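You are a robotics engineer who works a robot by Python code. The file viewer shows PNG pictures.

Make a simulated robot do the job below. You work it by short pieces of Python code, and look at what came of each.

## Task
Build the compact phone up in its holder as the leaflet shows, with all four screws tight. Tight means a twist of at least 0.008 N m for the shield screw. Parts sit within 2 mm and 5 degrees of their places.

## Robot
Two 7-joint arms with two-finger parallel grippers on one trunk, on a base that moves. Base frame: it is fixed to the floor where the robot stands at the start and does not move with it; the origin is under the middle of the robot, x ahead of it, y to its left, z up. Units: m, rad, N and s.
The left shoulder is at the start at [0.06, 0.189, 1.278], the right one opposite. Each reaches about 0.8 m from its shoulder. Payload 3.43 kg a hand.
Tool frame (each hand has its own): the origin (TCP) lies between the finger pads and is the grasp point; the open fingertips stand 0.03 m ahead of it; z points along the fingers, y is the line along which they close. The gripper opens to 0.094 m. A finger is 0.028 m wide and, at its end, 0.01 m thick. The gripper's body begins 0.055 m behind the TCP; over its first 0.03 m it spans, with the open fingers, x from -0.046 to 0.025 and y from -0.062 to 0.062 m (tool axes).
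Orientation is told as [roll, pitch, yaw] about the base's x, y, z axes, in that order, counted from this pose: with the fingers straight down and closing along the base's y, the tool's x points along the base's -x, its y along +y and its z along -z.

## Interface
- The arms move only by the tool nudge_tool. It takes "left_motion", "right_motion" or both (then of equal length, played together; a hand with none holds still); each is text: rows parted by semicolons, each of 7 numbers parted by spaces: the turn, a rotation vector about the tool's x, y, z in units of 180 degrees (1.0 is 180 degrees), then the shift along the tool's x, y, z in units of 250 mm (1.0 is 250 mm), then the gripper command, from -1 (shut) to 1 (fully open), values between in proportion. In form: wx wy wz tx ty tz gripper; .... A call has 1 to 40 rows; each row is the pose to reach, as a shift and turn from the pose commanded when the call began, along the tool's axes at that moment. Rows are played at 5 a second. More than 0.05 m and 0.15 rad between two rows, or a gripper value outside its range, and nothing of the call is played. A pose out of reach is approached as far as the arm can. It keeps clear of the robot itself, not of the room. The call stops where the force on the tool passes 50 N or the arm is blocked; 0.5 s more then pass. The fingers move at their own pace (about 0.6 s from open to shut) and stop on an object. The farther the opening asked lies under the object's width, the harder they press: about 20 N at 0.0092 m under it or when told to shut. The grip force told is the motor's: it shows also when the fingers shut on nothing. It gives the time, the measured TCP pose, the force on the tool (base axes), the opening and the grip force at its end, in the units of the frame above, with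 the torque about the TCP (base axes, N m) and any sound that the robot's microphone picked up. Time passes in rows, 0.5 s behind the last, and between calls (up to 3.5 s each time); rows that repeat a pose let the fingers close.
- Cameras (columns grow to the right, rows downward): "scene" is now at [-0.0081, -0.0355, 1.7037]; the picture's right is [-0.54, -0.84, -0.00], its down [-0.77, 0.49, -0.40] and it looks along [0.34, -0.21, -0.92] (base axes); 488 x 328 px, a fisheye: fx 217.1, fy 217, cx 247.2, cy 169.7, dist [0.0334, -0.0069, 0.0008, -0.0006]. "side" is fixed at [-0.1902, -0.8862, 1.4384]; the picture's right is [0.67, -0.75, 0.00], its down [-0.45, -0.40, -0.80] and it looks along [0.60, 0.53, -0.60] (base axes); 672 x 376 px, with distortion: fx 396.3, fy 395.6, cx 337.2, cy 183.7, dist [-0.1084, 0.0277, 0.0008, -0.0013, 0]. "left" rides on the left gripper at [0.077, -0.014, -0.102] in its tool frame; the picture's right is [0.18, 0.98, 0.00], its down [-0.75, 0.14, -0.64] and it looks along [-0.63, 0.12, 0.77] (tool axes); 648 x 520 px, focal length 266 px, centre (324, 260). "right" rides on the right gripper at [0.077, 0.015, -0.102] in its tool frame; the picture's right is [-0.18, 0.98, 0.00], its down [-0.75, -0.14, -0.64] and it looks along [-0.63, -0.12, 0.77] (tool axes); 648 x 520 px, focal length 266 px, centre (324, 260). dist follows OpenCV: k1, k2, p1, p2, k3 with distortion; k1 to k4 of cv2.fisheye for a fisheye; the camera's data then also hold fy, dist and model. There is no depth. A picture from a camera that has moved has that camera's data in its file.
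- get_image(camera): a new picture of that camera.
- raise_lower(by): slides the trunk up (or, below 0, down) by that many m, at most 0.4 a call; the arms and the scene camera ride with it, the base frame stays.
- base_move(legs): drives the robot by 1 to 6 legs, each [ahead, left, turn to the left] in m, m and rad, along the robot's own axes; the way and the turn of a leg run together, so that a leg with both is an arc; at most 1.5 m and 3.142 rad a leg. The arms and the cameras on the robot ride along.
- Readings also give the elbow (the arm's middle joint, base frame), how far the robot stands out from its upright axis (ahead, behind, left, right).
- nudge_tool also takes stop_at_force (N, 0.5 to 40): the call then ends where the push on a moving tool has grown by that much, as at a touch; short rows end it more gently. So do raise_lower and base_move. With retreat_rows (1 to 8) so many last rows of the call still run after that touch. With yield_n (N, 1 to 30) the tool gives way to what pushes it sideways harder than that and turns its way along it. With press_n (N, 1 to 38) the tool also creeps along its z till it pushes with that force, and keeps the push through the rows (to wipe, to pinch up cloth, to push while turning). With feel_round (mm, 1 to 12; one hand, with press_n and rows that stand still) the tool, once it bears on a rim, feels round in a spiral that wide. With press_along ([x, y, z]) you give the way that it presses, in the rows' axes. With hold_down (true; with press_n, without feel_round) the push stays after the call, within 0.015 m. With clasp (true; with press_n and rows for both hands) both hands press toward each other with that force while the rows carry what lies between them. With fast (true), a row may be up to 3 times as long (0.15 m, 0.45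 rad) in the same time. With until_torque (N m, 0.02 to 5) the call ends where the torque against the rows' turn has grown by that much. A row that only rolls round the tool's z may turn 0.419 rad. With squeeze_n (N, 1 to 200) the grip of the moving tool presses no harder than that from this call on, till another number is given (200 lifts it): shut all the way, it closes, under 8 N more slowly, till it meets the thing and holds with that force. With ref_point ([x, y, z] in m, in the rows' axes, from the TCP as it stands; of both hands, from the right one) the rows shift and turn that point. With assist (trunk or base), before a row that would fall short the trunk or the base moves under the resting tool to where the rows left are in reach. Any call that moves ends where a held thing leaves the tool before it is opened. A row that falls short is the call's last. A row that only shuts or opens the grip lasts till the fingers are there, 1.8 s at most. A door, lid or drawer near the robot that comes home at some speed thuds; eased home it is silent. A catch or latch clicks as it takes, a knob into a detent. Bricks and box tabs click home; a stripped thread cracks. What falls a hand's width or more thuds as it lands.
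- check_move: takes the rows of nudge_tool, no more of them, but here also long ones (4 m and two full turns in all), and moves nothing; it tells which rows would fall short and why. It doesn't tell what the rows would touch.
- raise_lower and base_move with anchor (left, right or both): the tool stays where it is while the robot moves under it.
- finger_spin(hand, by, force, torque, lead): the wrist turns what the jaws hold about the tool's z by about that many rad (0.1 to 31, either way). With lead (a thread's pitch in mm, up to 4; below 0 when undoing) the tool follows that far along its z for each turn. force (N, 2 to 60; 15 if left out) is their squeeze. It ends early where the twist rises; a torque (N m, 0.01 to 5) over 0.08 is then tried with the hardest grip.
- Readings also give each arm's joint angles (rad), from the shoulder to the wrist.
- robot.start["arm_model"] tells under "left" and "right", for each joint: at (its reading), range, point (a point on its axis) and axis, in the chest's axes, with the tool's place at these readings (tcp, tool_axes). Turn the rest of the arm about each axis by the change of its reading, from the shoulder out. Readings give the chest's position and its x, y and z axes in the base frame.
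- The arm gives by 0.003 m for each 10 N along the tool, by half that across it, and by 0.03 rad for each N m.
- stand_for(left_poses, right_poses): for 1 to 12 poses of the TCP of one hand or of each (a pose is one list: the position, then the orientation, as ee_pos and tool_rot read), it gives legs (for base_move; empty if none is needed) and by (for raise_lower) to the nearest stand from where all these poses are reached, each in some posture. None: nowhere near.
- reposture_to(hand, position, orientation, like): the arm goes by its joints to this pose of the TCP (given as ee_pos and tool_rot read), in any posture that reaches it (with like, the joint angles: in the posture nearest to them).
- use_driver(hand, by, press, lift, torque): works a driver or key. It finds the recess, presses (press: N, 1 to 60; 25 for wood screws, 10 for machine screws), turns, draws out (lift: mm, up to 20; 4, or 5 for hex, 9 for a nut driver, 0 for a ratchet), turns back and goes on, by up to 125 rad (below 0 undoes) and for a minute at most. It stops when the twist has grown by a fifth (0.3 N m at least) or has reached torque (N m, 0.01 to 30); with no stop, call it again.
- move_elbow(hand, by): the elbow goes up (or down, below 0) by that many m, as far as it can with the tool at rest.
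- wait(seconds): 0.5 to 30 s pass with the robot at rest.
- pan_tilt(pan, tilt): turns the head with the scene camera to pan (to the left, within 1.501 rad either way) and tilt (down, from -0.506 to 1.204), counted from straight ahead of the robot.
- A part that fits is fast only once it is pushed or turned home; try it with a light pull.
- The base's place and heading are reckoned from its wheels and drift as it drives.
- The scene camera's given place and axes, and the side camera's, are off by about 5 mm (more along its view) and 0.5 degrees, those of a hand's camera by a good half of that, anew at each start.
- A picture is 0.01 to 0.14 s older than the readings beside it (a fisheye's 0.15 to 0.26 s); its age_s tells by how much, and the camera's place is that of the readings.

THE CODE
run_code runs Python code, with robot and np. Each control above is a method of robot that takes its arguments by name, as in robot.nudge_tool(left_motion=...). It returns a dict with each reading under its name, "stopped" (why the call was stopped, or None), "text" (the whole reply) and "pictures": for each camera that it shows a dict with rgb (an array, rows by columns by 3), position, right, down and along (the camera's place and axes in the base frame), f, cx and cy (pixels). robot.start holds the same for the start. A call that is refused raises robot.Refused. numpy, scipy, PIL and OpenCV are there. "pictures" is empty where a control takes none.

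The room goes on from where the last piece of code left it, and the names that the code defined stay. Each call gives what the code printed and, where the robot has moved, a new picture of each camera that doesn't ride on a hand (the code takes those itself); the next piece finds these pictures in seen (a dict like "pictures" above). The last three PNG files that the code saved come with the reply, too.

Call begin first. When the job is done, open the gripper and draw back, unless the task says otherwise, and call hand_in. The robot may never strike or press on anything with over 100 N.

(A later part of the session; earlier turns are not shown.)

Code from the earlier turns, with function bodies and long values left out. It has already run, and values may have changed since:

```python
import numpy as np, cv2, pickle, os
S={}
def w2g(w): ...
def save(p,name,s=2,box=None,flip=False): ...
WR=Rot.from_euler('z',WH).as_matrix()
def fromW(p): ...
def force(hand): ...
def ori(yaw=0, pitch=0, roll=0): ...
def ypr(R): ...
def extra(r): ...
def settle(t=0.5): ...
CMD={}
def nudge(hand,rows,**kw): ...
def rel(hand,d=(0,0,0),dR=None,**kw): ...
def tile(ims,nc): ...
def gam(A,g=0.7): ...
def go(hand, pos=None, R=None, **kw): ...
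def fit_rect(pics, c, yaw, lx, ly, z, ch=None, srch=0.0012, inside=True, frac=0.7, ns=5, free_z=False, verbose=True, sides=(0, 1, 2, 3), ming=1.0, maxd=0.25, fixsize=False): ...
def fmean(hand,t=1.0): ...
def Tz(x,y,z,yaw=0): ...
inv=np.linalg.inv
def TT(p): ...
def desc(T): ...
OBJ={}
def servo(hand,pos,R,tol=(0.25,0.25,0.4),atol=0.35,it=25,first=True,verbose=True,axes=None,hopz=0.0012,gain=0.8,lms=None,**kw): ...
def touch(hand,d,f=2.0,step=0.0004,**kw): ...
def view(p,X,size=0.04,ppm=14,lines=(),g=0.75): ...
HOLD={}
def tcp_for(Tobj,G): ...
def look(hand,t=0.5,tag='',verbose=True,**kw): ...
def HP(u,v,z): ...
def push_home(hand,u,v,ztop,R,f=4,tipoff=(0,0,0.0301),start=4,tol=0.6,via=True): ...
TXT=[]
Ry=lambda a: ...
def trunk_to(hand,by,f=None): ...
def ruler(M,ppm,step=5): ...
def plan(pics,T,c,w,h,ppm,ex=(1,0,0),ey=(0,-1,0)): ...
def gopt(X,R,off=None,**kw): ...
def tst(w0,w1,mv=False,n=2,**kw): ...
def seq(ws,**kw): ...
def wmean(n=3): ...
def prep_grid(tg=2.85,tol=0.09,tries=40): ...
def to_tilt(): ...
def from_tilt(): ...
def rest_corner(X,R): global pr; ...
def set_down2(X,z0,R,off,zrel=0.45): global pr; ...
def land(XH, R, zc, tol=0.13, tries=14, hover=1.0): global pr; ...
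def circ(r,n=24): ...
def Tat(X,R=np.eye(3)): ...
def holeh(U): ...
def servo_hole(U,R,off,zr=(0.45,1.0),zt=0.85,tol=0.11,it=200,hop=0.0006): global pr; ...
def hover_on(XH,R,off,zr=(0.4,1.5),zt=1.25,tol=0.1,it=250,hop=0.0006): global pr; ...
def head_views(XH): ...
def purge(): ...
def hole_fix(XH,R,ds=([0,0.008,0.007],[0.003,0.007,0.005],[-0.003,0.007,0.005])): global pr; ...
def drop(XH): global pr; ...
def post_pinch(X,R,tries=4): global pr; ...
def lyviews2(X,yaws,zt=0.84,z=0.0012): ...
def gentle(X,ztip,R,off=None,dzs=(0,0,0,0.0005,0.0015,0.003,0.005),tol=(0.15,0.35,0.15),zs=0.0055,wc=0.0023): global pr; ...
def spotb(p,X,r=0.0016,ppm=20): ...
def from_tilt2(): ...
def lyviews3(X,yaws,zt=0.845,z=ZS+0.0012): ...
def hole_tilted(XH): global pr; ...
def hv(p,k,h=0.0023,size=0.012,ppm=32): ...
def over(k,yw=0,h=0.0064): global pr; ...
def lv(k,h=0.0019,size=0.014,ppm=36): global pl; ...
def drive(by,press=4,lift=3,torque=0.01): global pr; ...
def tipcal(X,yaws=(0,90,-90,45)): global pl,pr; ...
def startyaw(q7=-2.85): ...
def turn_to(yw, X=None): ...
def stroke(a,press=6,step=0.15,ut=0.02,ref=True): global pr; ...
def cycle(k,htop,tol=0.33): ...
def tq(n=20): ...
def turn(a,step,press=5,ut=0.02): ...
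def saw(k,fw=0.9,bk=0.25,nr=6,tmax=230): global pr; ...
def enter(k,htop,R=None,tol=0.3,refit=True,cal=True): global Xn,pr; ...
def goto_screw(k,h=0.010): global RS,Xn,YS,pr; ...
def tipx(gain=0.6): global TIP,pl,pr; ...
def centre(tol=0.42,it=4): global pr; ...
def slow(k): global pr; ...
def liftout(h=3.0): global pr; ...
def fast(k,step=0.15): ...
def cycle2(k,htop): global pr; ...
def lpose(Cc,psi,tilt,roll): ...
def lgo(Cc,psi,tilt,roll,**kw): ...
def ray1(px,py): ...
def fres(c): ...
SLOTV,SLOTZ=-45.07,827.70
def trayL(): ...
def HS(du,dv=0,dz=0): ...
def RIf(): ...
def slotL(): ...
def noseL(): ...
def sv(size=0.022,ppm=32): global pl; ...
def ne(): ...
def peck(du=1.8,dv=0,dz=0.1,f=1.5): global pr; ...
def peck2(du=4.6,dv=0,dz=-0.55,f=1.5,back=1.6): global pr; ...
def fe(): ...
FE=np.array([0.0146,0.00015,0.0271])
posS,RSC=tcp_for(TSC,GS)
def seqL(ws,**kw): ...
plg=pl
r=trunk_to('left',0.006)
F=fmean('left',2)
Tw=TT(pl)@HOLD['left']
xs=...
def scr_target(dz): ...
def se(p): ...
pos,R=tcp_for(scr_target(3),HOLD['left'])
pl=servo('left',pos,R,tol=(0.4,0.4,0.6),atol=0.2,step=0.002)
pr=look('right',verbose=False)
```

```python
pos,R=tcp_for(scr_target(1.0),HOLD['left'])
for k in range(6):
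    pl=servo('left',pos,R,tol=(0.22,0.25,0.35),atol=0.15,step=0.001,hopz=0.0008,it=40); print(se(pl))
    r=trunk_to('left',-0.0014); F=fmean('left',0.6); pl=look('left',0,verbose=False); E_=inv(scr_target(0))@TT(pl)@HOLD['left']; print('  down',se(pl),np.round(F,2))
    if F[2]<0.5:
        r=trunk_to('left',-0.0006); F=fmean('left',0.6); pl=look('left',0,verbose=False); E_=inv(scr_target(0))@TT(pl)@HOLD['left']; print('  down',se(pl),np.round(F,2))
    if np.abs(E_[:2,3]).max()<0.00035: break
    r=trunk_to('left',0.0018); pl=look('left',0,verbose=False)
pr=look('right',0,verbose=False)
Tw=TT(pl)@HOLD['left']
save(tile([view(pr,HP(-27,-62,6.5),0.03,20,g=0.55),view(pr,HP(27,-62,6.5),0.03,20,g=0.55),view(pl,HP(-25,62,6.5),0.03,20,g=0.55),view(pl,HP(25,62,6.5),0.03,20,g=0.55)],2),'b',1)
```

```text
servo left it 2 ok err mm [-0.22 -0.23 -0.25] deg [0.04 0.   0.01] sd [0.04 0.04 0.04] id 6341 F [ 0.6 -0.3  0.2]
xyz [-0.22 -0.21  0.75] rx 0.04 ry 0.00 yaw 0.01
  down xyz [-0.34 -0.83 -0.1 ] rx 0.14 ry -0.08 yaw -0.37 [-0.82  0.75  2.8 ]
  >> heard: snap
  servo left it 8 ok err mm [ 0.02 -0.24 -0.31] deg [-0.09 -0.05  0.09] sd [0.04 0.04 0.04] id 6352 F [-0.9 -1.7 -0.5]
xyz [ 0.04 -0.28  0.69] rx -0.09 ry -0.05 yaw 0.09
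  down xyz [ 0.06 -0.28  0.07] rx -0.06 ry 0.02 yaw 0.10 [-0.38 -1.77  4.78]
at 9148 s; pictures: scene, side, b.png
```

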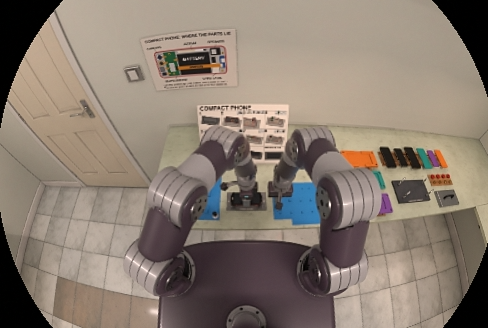

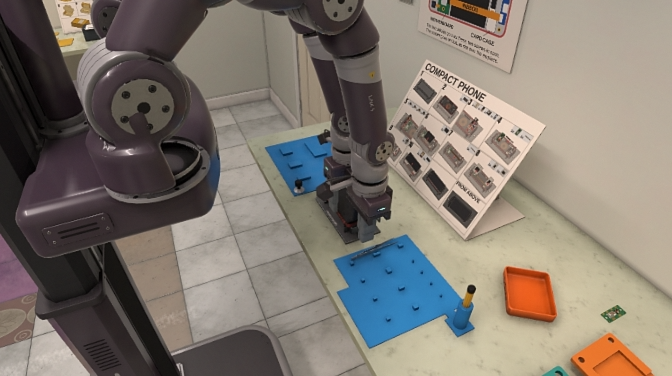

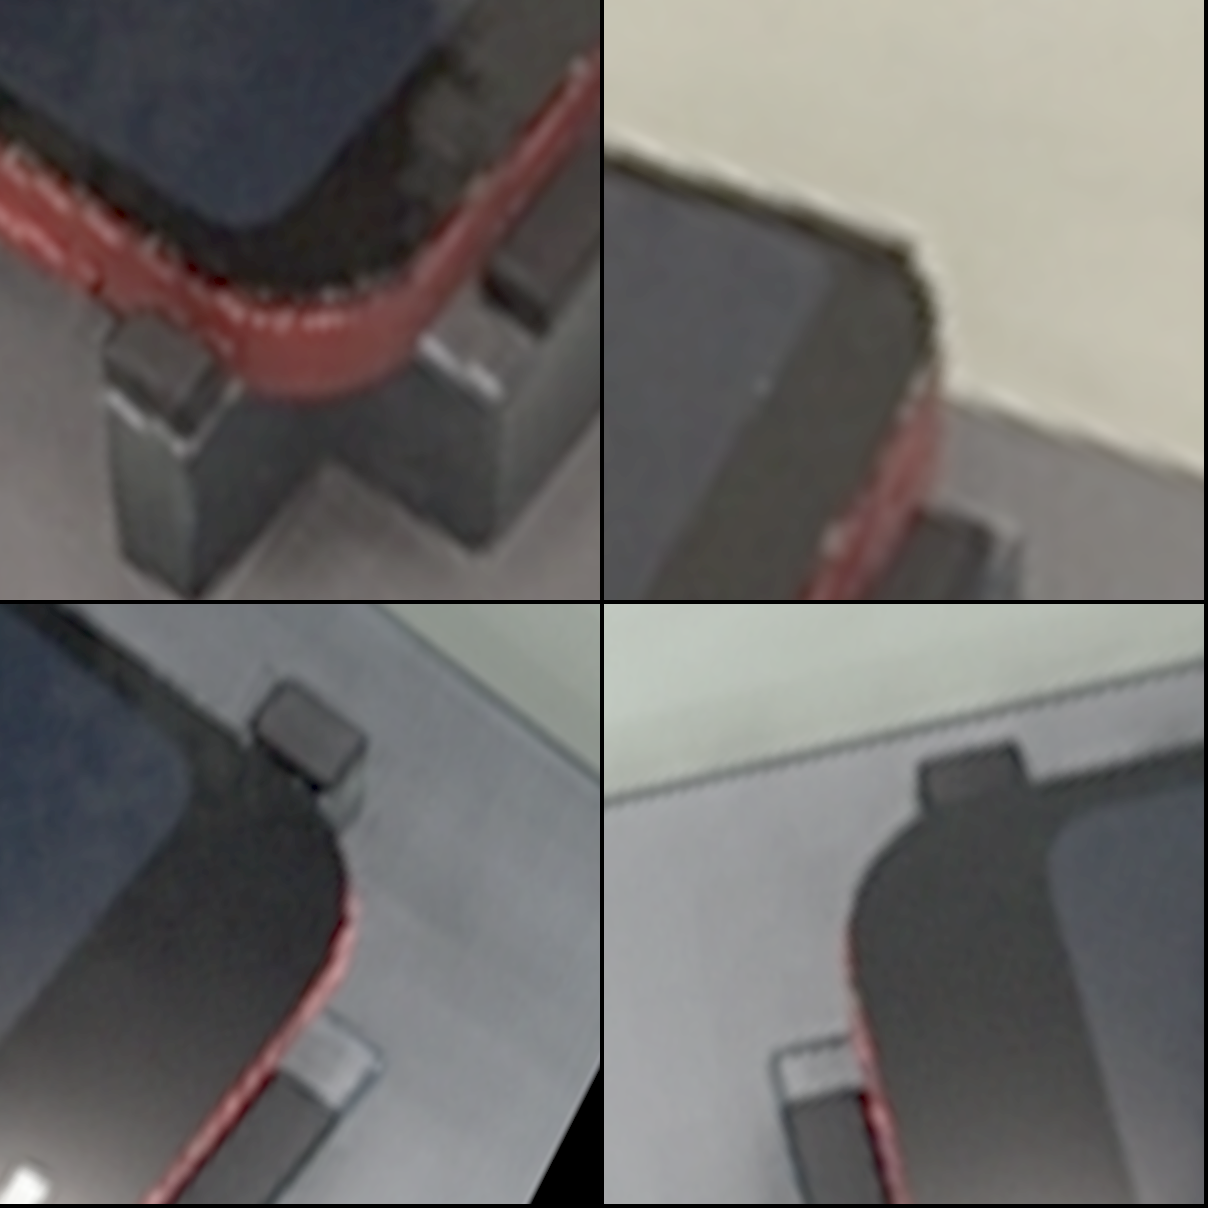

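```python
print(seqL([62,62,62,70,70])); print(fmean('left',0.6)); pl=look('left',0,verbose=False)
r=rel('left',[0,0,0.05],step=0.004,quiet=True); pl=look('left',verbose=False); pr=look('right',0,verbose=False)
xs=fit_rect([pl,pr],(0.4191,-0.001),0.0,0.05866,0.13159,0.8337,ns=9,frac=0.7,srch=0.0015,free_z=True)
save(np.hstack([pl['rgb'],pr['rgb']]),'b',1)
```

```text
(69.6, 0.1)
[ 0.1697 -0.2642 -0.34  ]
  rect c [419.02  -1.66] yaw 0.06 size [ 58.33 131.64] z 834.43 n [17  9  0  9] mad 0.04
at 9154 s; pictures: scene, side, b.png
```

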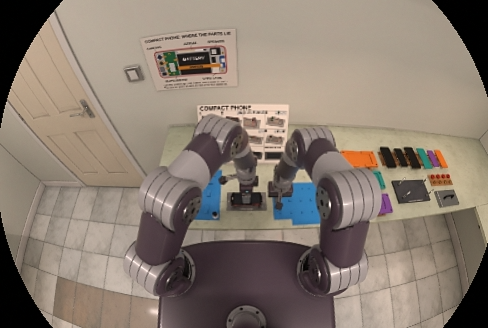

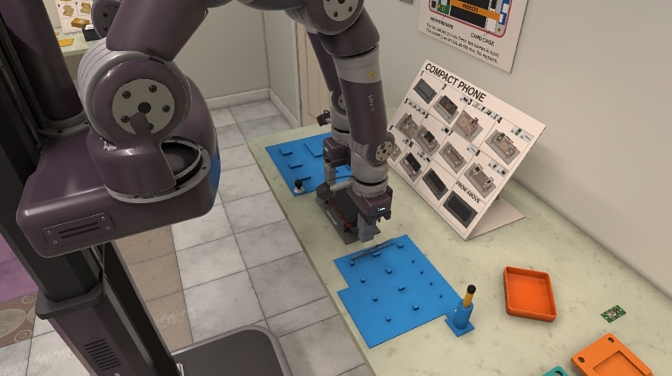

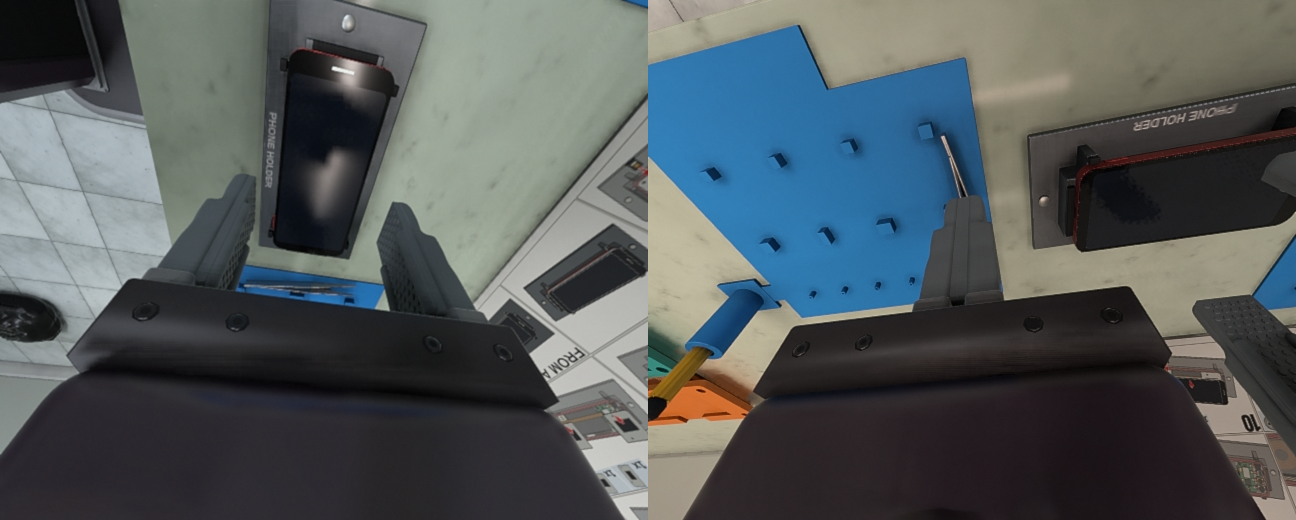

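```python
Th=Tz(xs[0],xs[1],0.8258,np.degrees(xs[2])); OBJ['housing']['T']=Th
save(tile([view(pl,HS(-1),0.035,20,g=0.55),view(pr,HS(-1),0.035,20,g=0.55)],2),'b',1)
```

```text
at 9154 s; pictures: b.png
```

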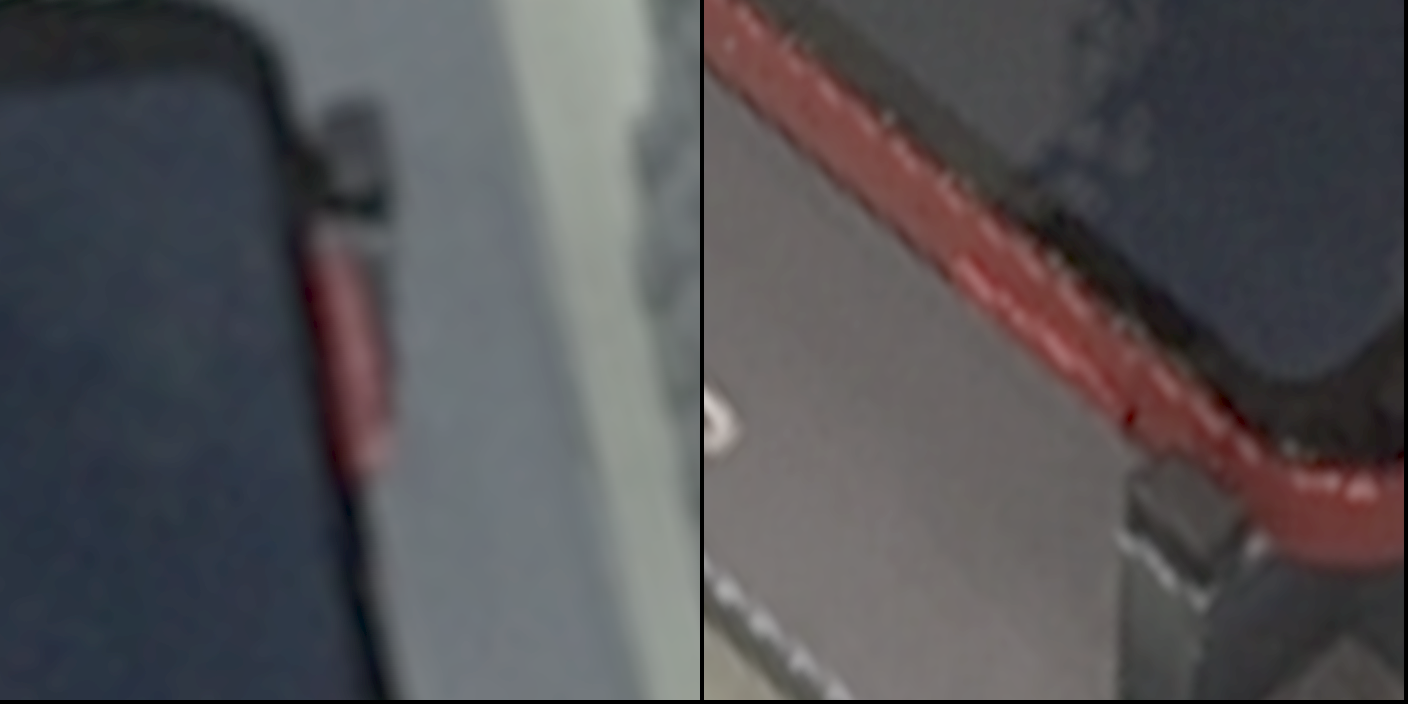

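```python
rel('right',[0,0,0.05],quiet=True,step=0.01); go('right',(0.39,-0.25,0.95),ori(90),quiet=True,step=0.015)
go('left',(0.419,0.04,0.89),ori(-90),grip=-1,quiet=True,hold=3,squeeze_n=200)
for v in (42,-42): push_home('left',0,v,8.6,ori(-90),f=5)
rel('left',[0,0,0.05],quiet=True,step=0.01); go('left',(0.43,0.20,0.96),ori(-60),grip=w2g(0.06),quiet=True,step=0.015); pl=look('left',verbose=False)
go('right',(0.385,-0.10,0.93),ori(180),quiet=True,step=0.015); go('right',(0.355,-0.045,0.885),ori(180),quiet=True,step=0.008); pr=look('right',verbose=False)
xs=fit_rect([pr],(0.4190,-0.0016),0.0,0.05866,0.13159,0.8338,ns=9,frac=0.7,srch=0.0015,fixsize=True)
go('right',(0.325,-0.045,0.875),ori(180),quiet=True,step=0.008); pr=look('right',verbose=False)
save(view(pr,HS(-1),0.035,20,g=0.55),'b',1)
```

```text
left p [0.42   0.0408 0.8645] ypr [-89.78   0.11  -0.23] F [ 0.4 -0.2 -0.2] w 0.0 gf 15.8 stop stopped in row 8 (left hand): the force on the tool changed 
  touch: snap False tip [ 0.13 43.17  8.56]
  press: snap False F [-0.6 -0.5  5.2] tip [ 0.19 43.18  8.49]
left p [ 0.4165 -0.0438  0.8654] ypr [-90.01  -0.     0.23] F [0.5 0.1 0.4] w 0.0 gf 15.1 stop stopped in row 9 (left hand): the force on the tool changed 
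  touch: snap False tip [ -0.61 -42.15   8.65]
  press: snap False F [-0.4  0.3  5.2] tip [ -0.07 -42.75   8.46]
  rect c [419.09  -0.79] yaw 0.01 size [ 58.66 131.59] z 833.80 n [6 8 2 6] mad 0.08
at 9194 s; pictures: scene, side, b.png
```

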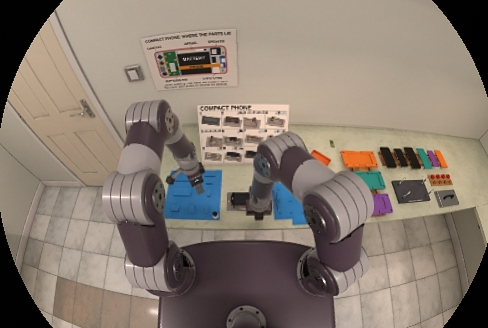

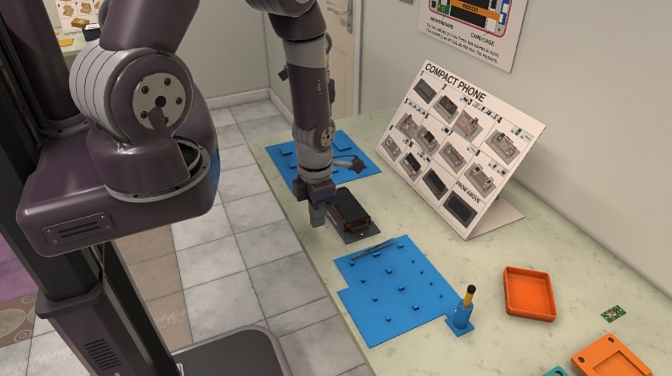

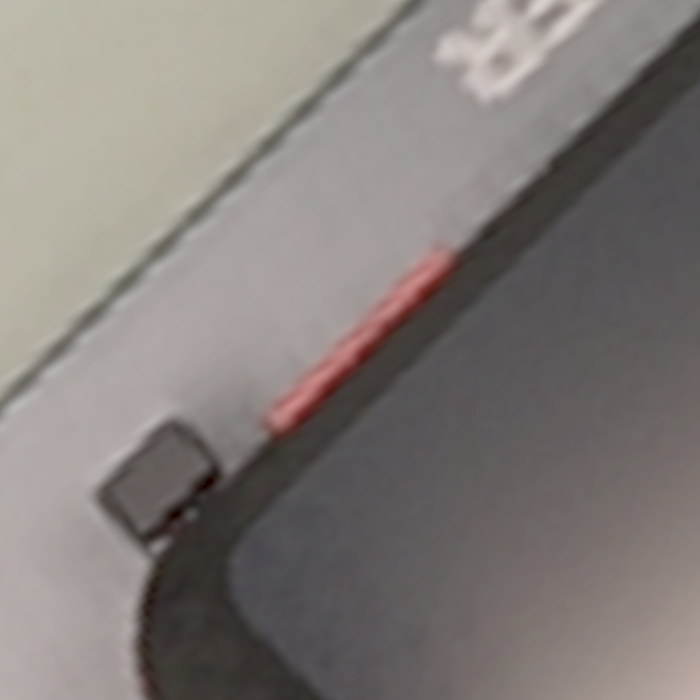

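```python
OBJ['housing']['T']=Tz(0.41909,-0.0011,0.8258,0.0); RP=Ry(-5)@ori(180)
gopt(HS(-9,2.2,18),RP,off=FE,quiet=True,step=0.006); gopt(HS(-7,2.2,0),RP,off=FE,quiet=True,step=0.003,stop_at_force=3)
pr=servo('right',HS(-4.5,2.4,-0.5)-RP@FE,RP,tol=(0.7,0.5,0.4),atol=0.4,hopz=0.0008,step=0.002); print(fe())
r=touch('right',[0.0055,0,0.0002],f=2.0,step=0.0004); F=fmean('right',0.6); pr=look('right',0,verbose=False); print(fe(),F)
Rc=CMD['right'][1]
r=nudge('right',[np.r_[np.zeros(6),-1.0]]*8,press_n=5,press_along=[float(v) for v in Rc.T@[1,0,0]]); F=fmean('right',0.6); pr=look('right',0,verbose=False); print(fe(),F,extra(r))
r=rel('right',[-0.014,0,0],step=0.0015,quiet=True); rel('right',[0,0,0.022],step=0.005,quiet=True)
go('right',(0.325,-0.045,0.875),ori(180),quiet=True,step=0.008); pr=look('right',verbose=False); a=view(pr,HS(-1),0.035,20,g=0.55)
go('right',(0.312,-0.030,0.86),ori(180),quiet=True,step=0.006,stop_at_force=4); pr=look('right',verbose=False); print(pr['position'])
b=ruler(gam(plan([pr],OBJ['housing']['T'],(-29.3,SLOTV,2.5),20,20,35),0.55),35,1)
save(tile([a,b],2),'b',1)
```

```text
servo right it 0 ok err mm [-0.69  0.14 -0.07] deg [ 0.16 -0.1  -0.17] sd [0.06 0.05 0.07] id 6370 F [-0.4 -0.7 -0.3]
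[-5.1486  2.5578 -0.5396]
[-0.7486  2.7471 -0.3754] [-1.707  -0.4385  0.03  ]
[-0.679   2.1843 -0.4105] [-5.7517  0.0568  0.19  ] []
[ 0.3902 -0.0451  0.9628]
at 9212 s; pictures: scene, side, b.png
```

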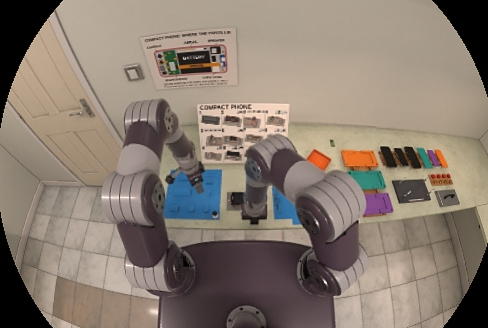

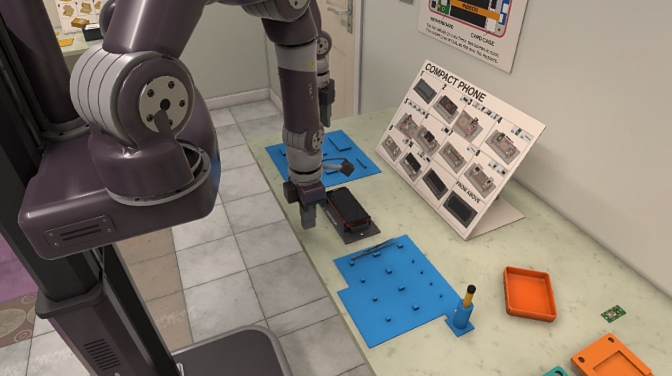

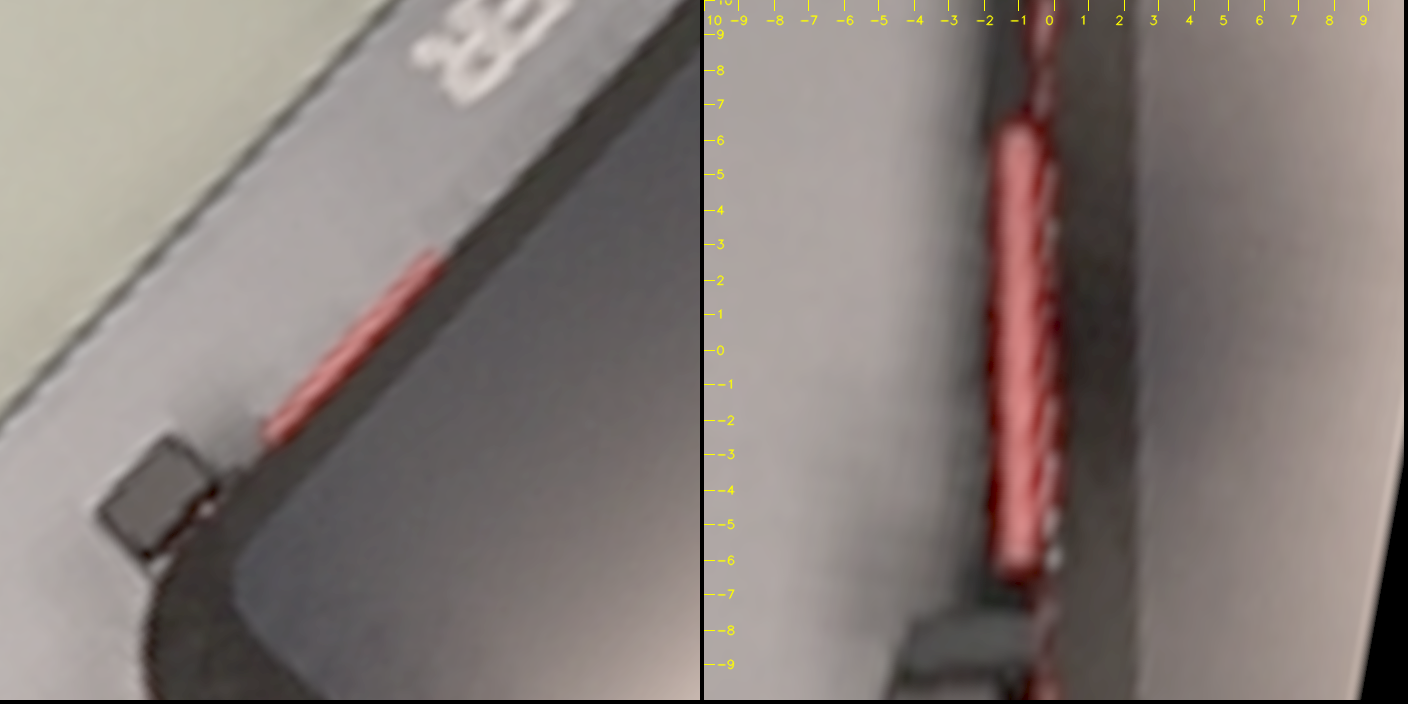

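```python
rel('right',[0,0,0.08],quiet=True,step=0.01); go('right',(0.39,-0.03,0.95),ori(180),grip=1.0,quiet=True,step=0.015,hold=2); pr=look('right',verbose=False)
A=gam(plan([pr],np.eye(4),(419,-1,834),170,90,7,ex=(0,-1,0),ey=(-1,0,0)),0.6)
go('right',(0.38,-0.22,1.0),ori(90),quiet=True,step=0.02); go('right',(0.40,-0.24,1.03),ori(0),quiet=True,step=0.02); pr=look('right',verbose=False)
go('left',(0.42,0.26,1.03),ori(0),grip=1.0,quiet=True,step=0.02,hold=2); pl=look('left',verbose=False)
r=settle(3); print(S['left_gripper_width'],S['right_gripper_width'],force('left'),force('right'))
print([ (t,l) for t,tx in TXT if t>7900 for l in tx.split('\n') if 'heard' in l])
save(A,'b',1); save(np.hstack([pl['rgb'][::-1,::-1],pr['rgb'][::-1,::-1]]),'c',1)
```

```text
localize: weak fix [0.55 0.55 0.55]
  localize: weak fix [0.55 0.55 0.55]
0.0936 0.094 [-0.8368 -0.5829 -0.2   ] [ 0.1998 -0.4584 -0.4   ]
[(9144.6, 'heard: snap')]
at 9231 s; pictures: scene, side, b.png, c.png
```

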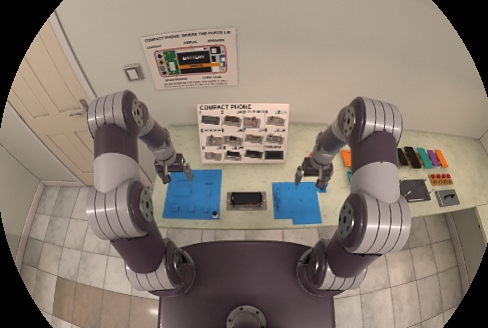

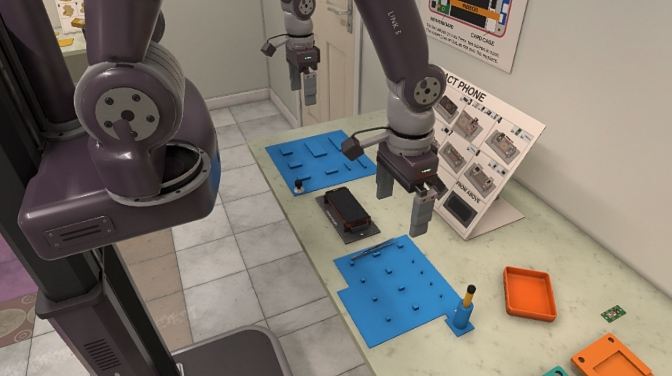

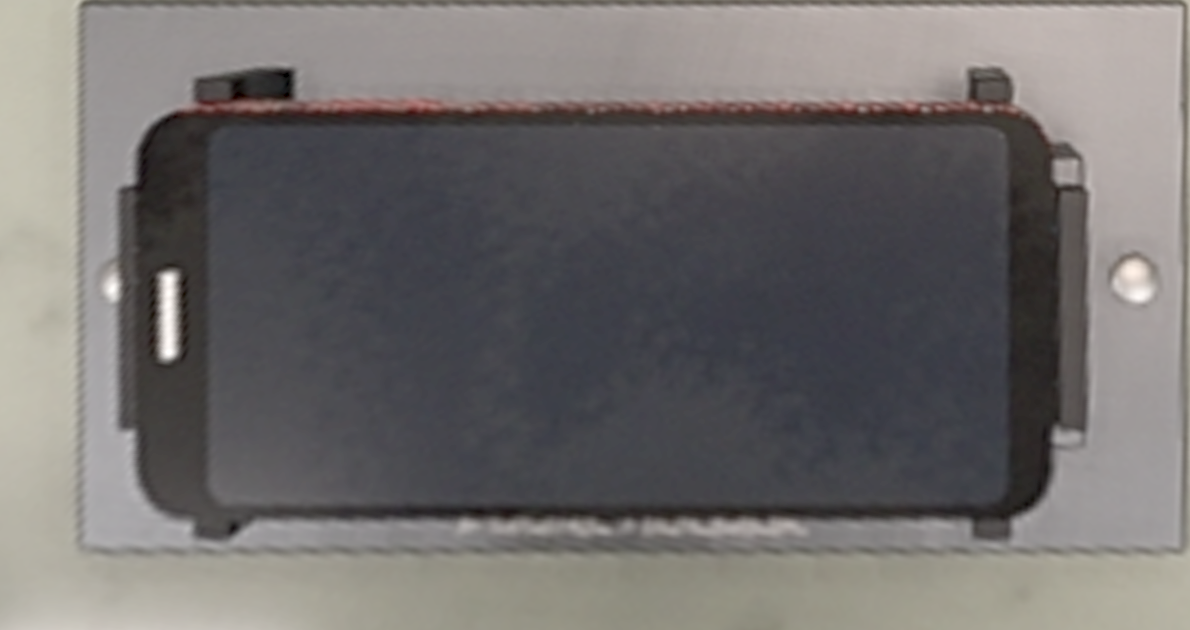

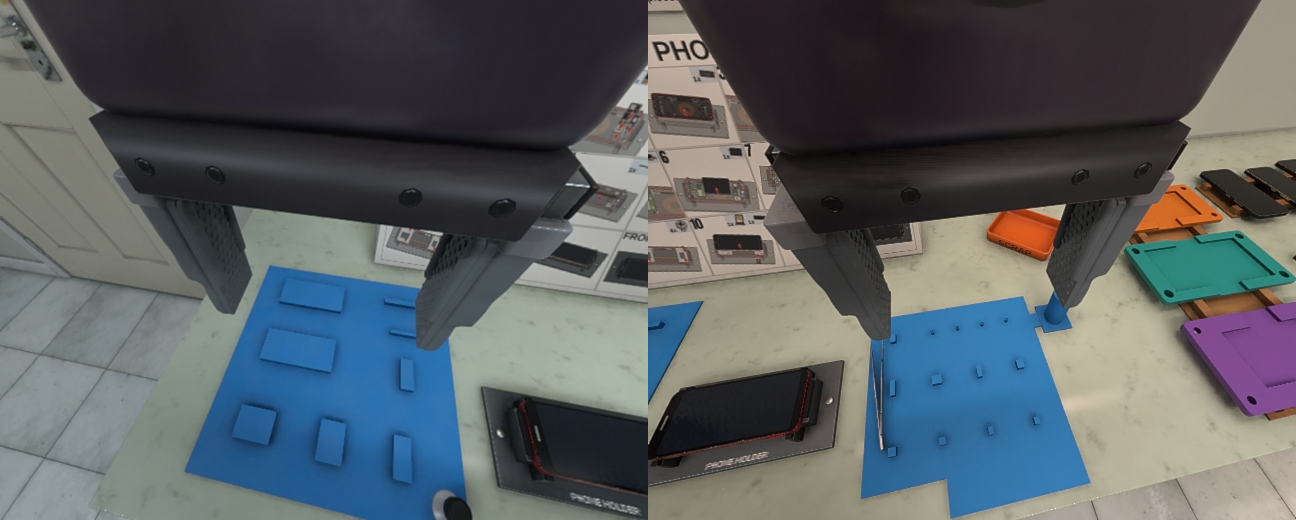

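```python
for t,tx in TXT:
    if t and 3938<t<3950:
        d={l.split(':')[0]:l.split(':',1)[1] for l in tx.split('\n') if ':' in l}
        P=np.array(eval(d['right_ee_pos'])) if 'right_ee_pos' in d else None
        if P is not None: print(t,np.round(WR.T@(P-fromW(np.zeros(3))),3),d['right_gripper_width'],d['right_gripper_force'],d['left_gripper_width'],d.get('heard',''))
```

```text
3938.9 [ 0.481 -0.201  0.919]  0.013  20.3  0.0 
3939.5 [ 0.48  -0.201  0.919]  0.013  19.8  0.0 
3943.3 [ 0.48  -0.2    1.019]  0.013  20.0  0.0 
3946.2 [ 0.459 -0.156  1.019]  0.013  20.4  0.0  thud
3946.7 [ 0.459 -0.156  1.019]  0.013  20.2  0.0 
3948.5 [ 0.44  -0.24   1.024]  0.013  19.9  0.0
at 9231 s; pictures: none, as the robot has not moved
```

Request:
hand_in()

```text
Handed in.
```

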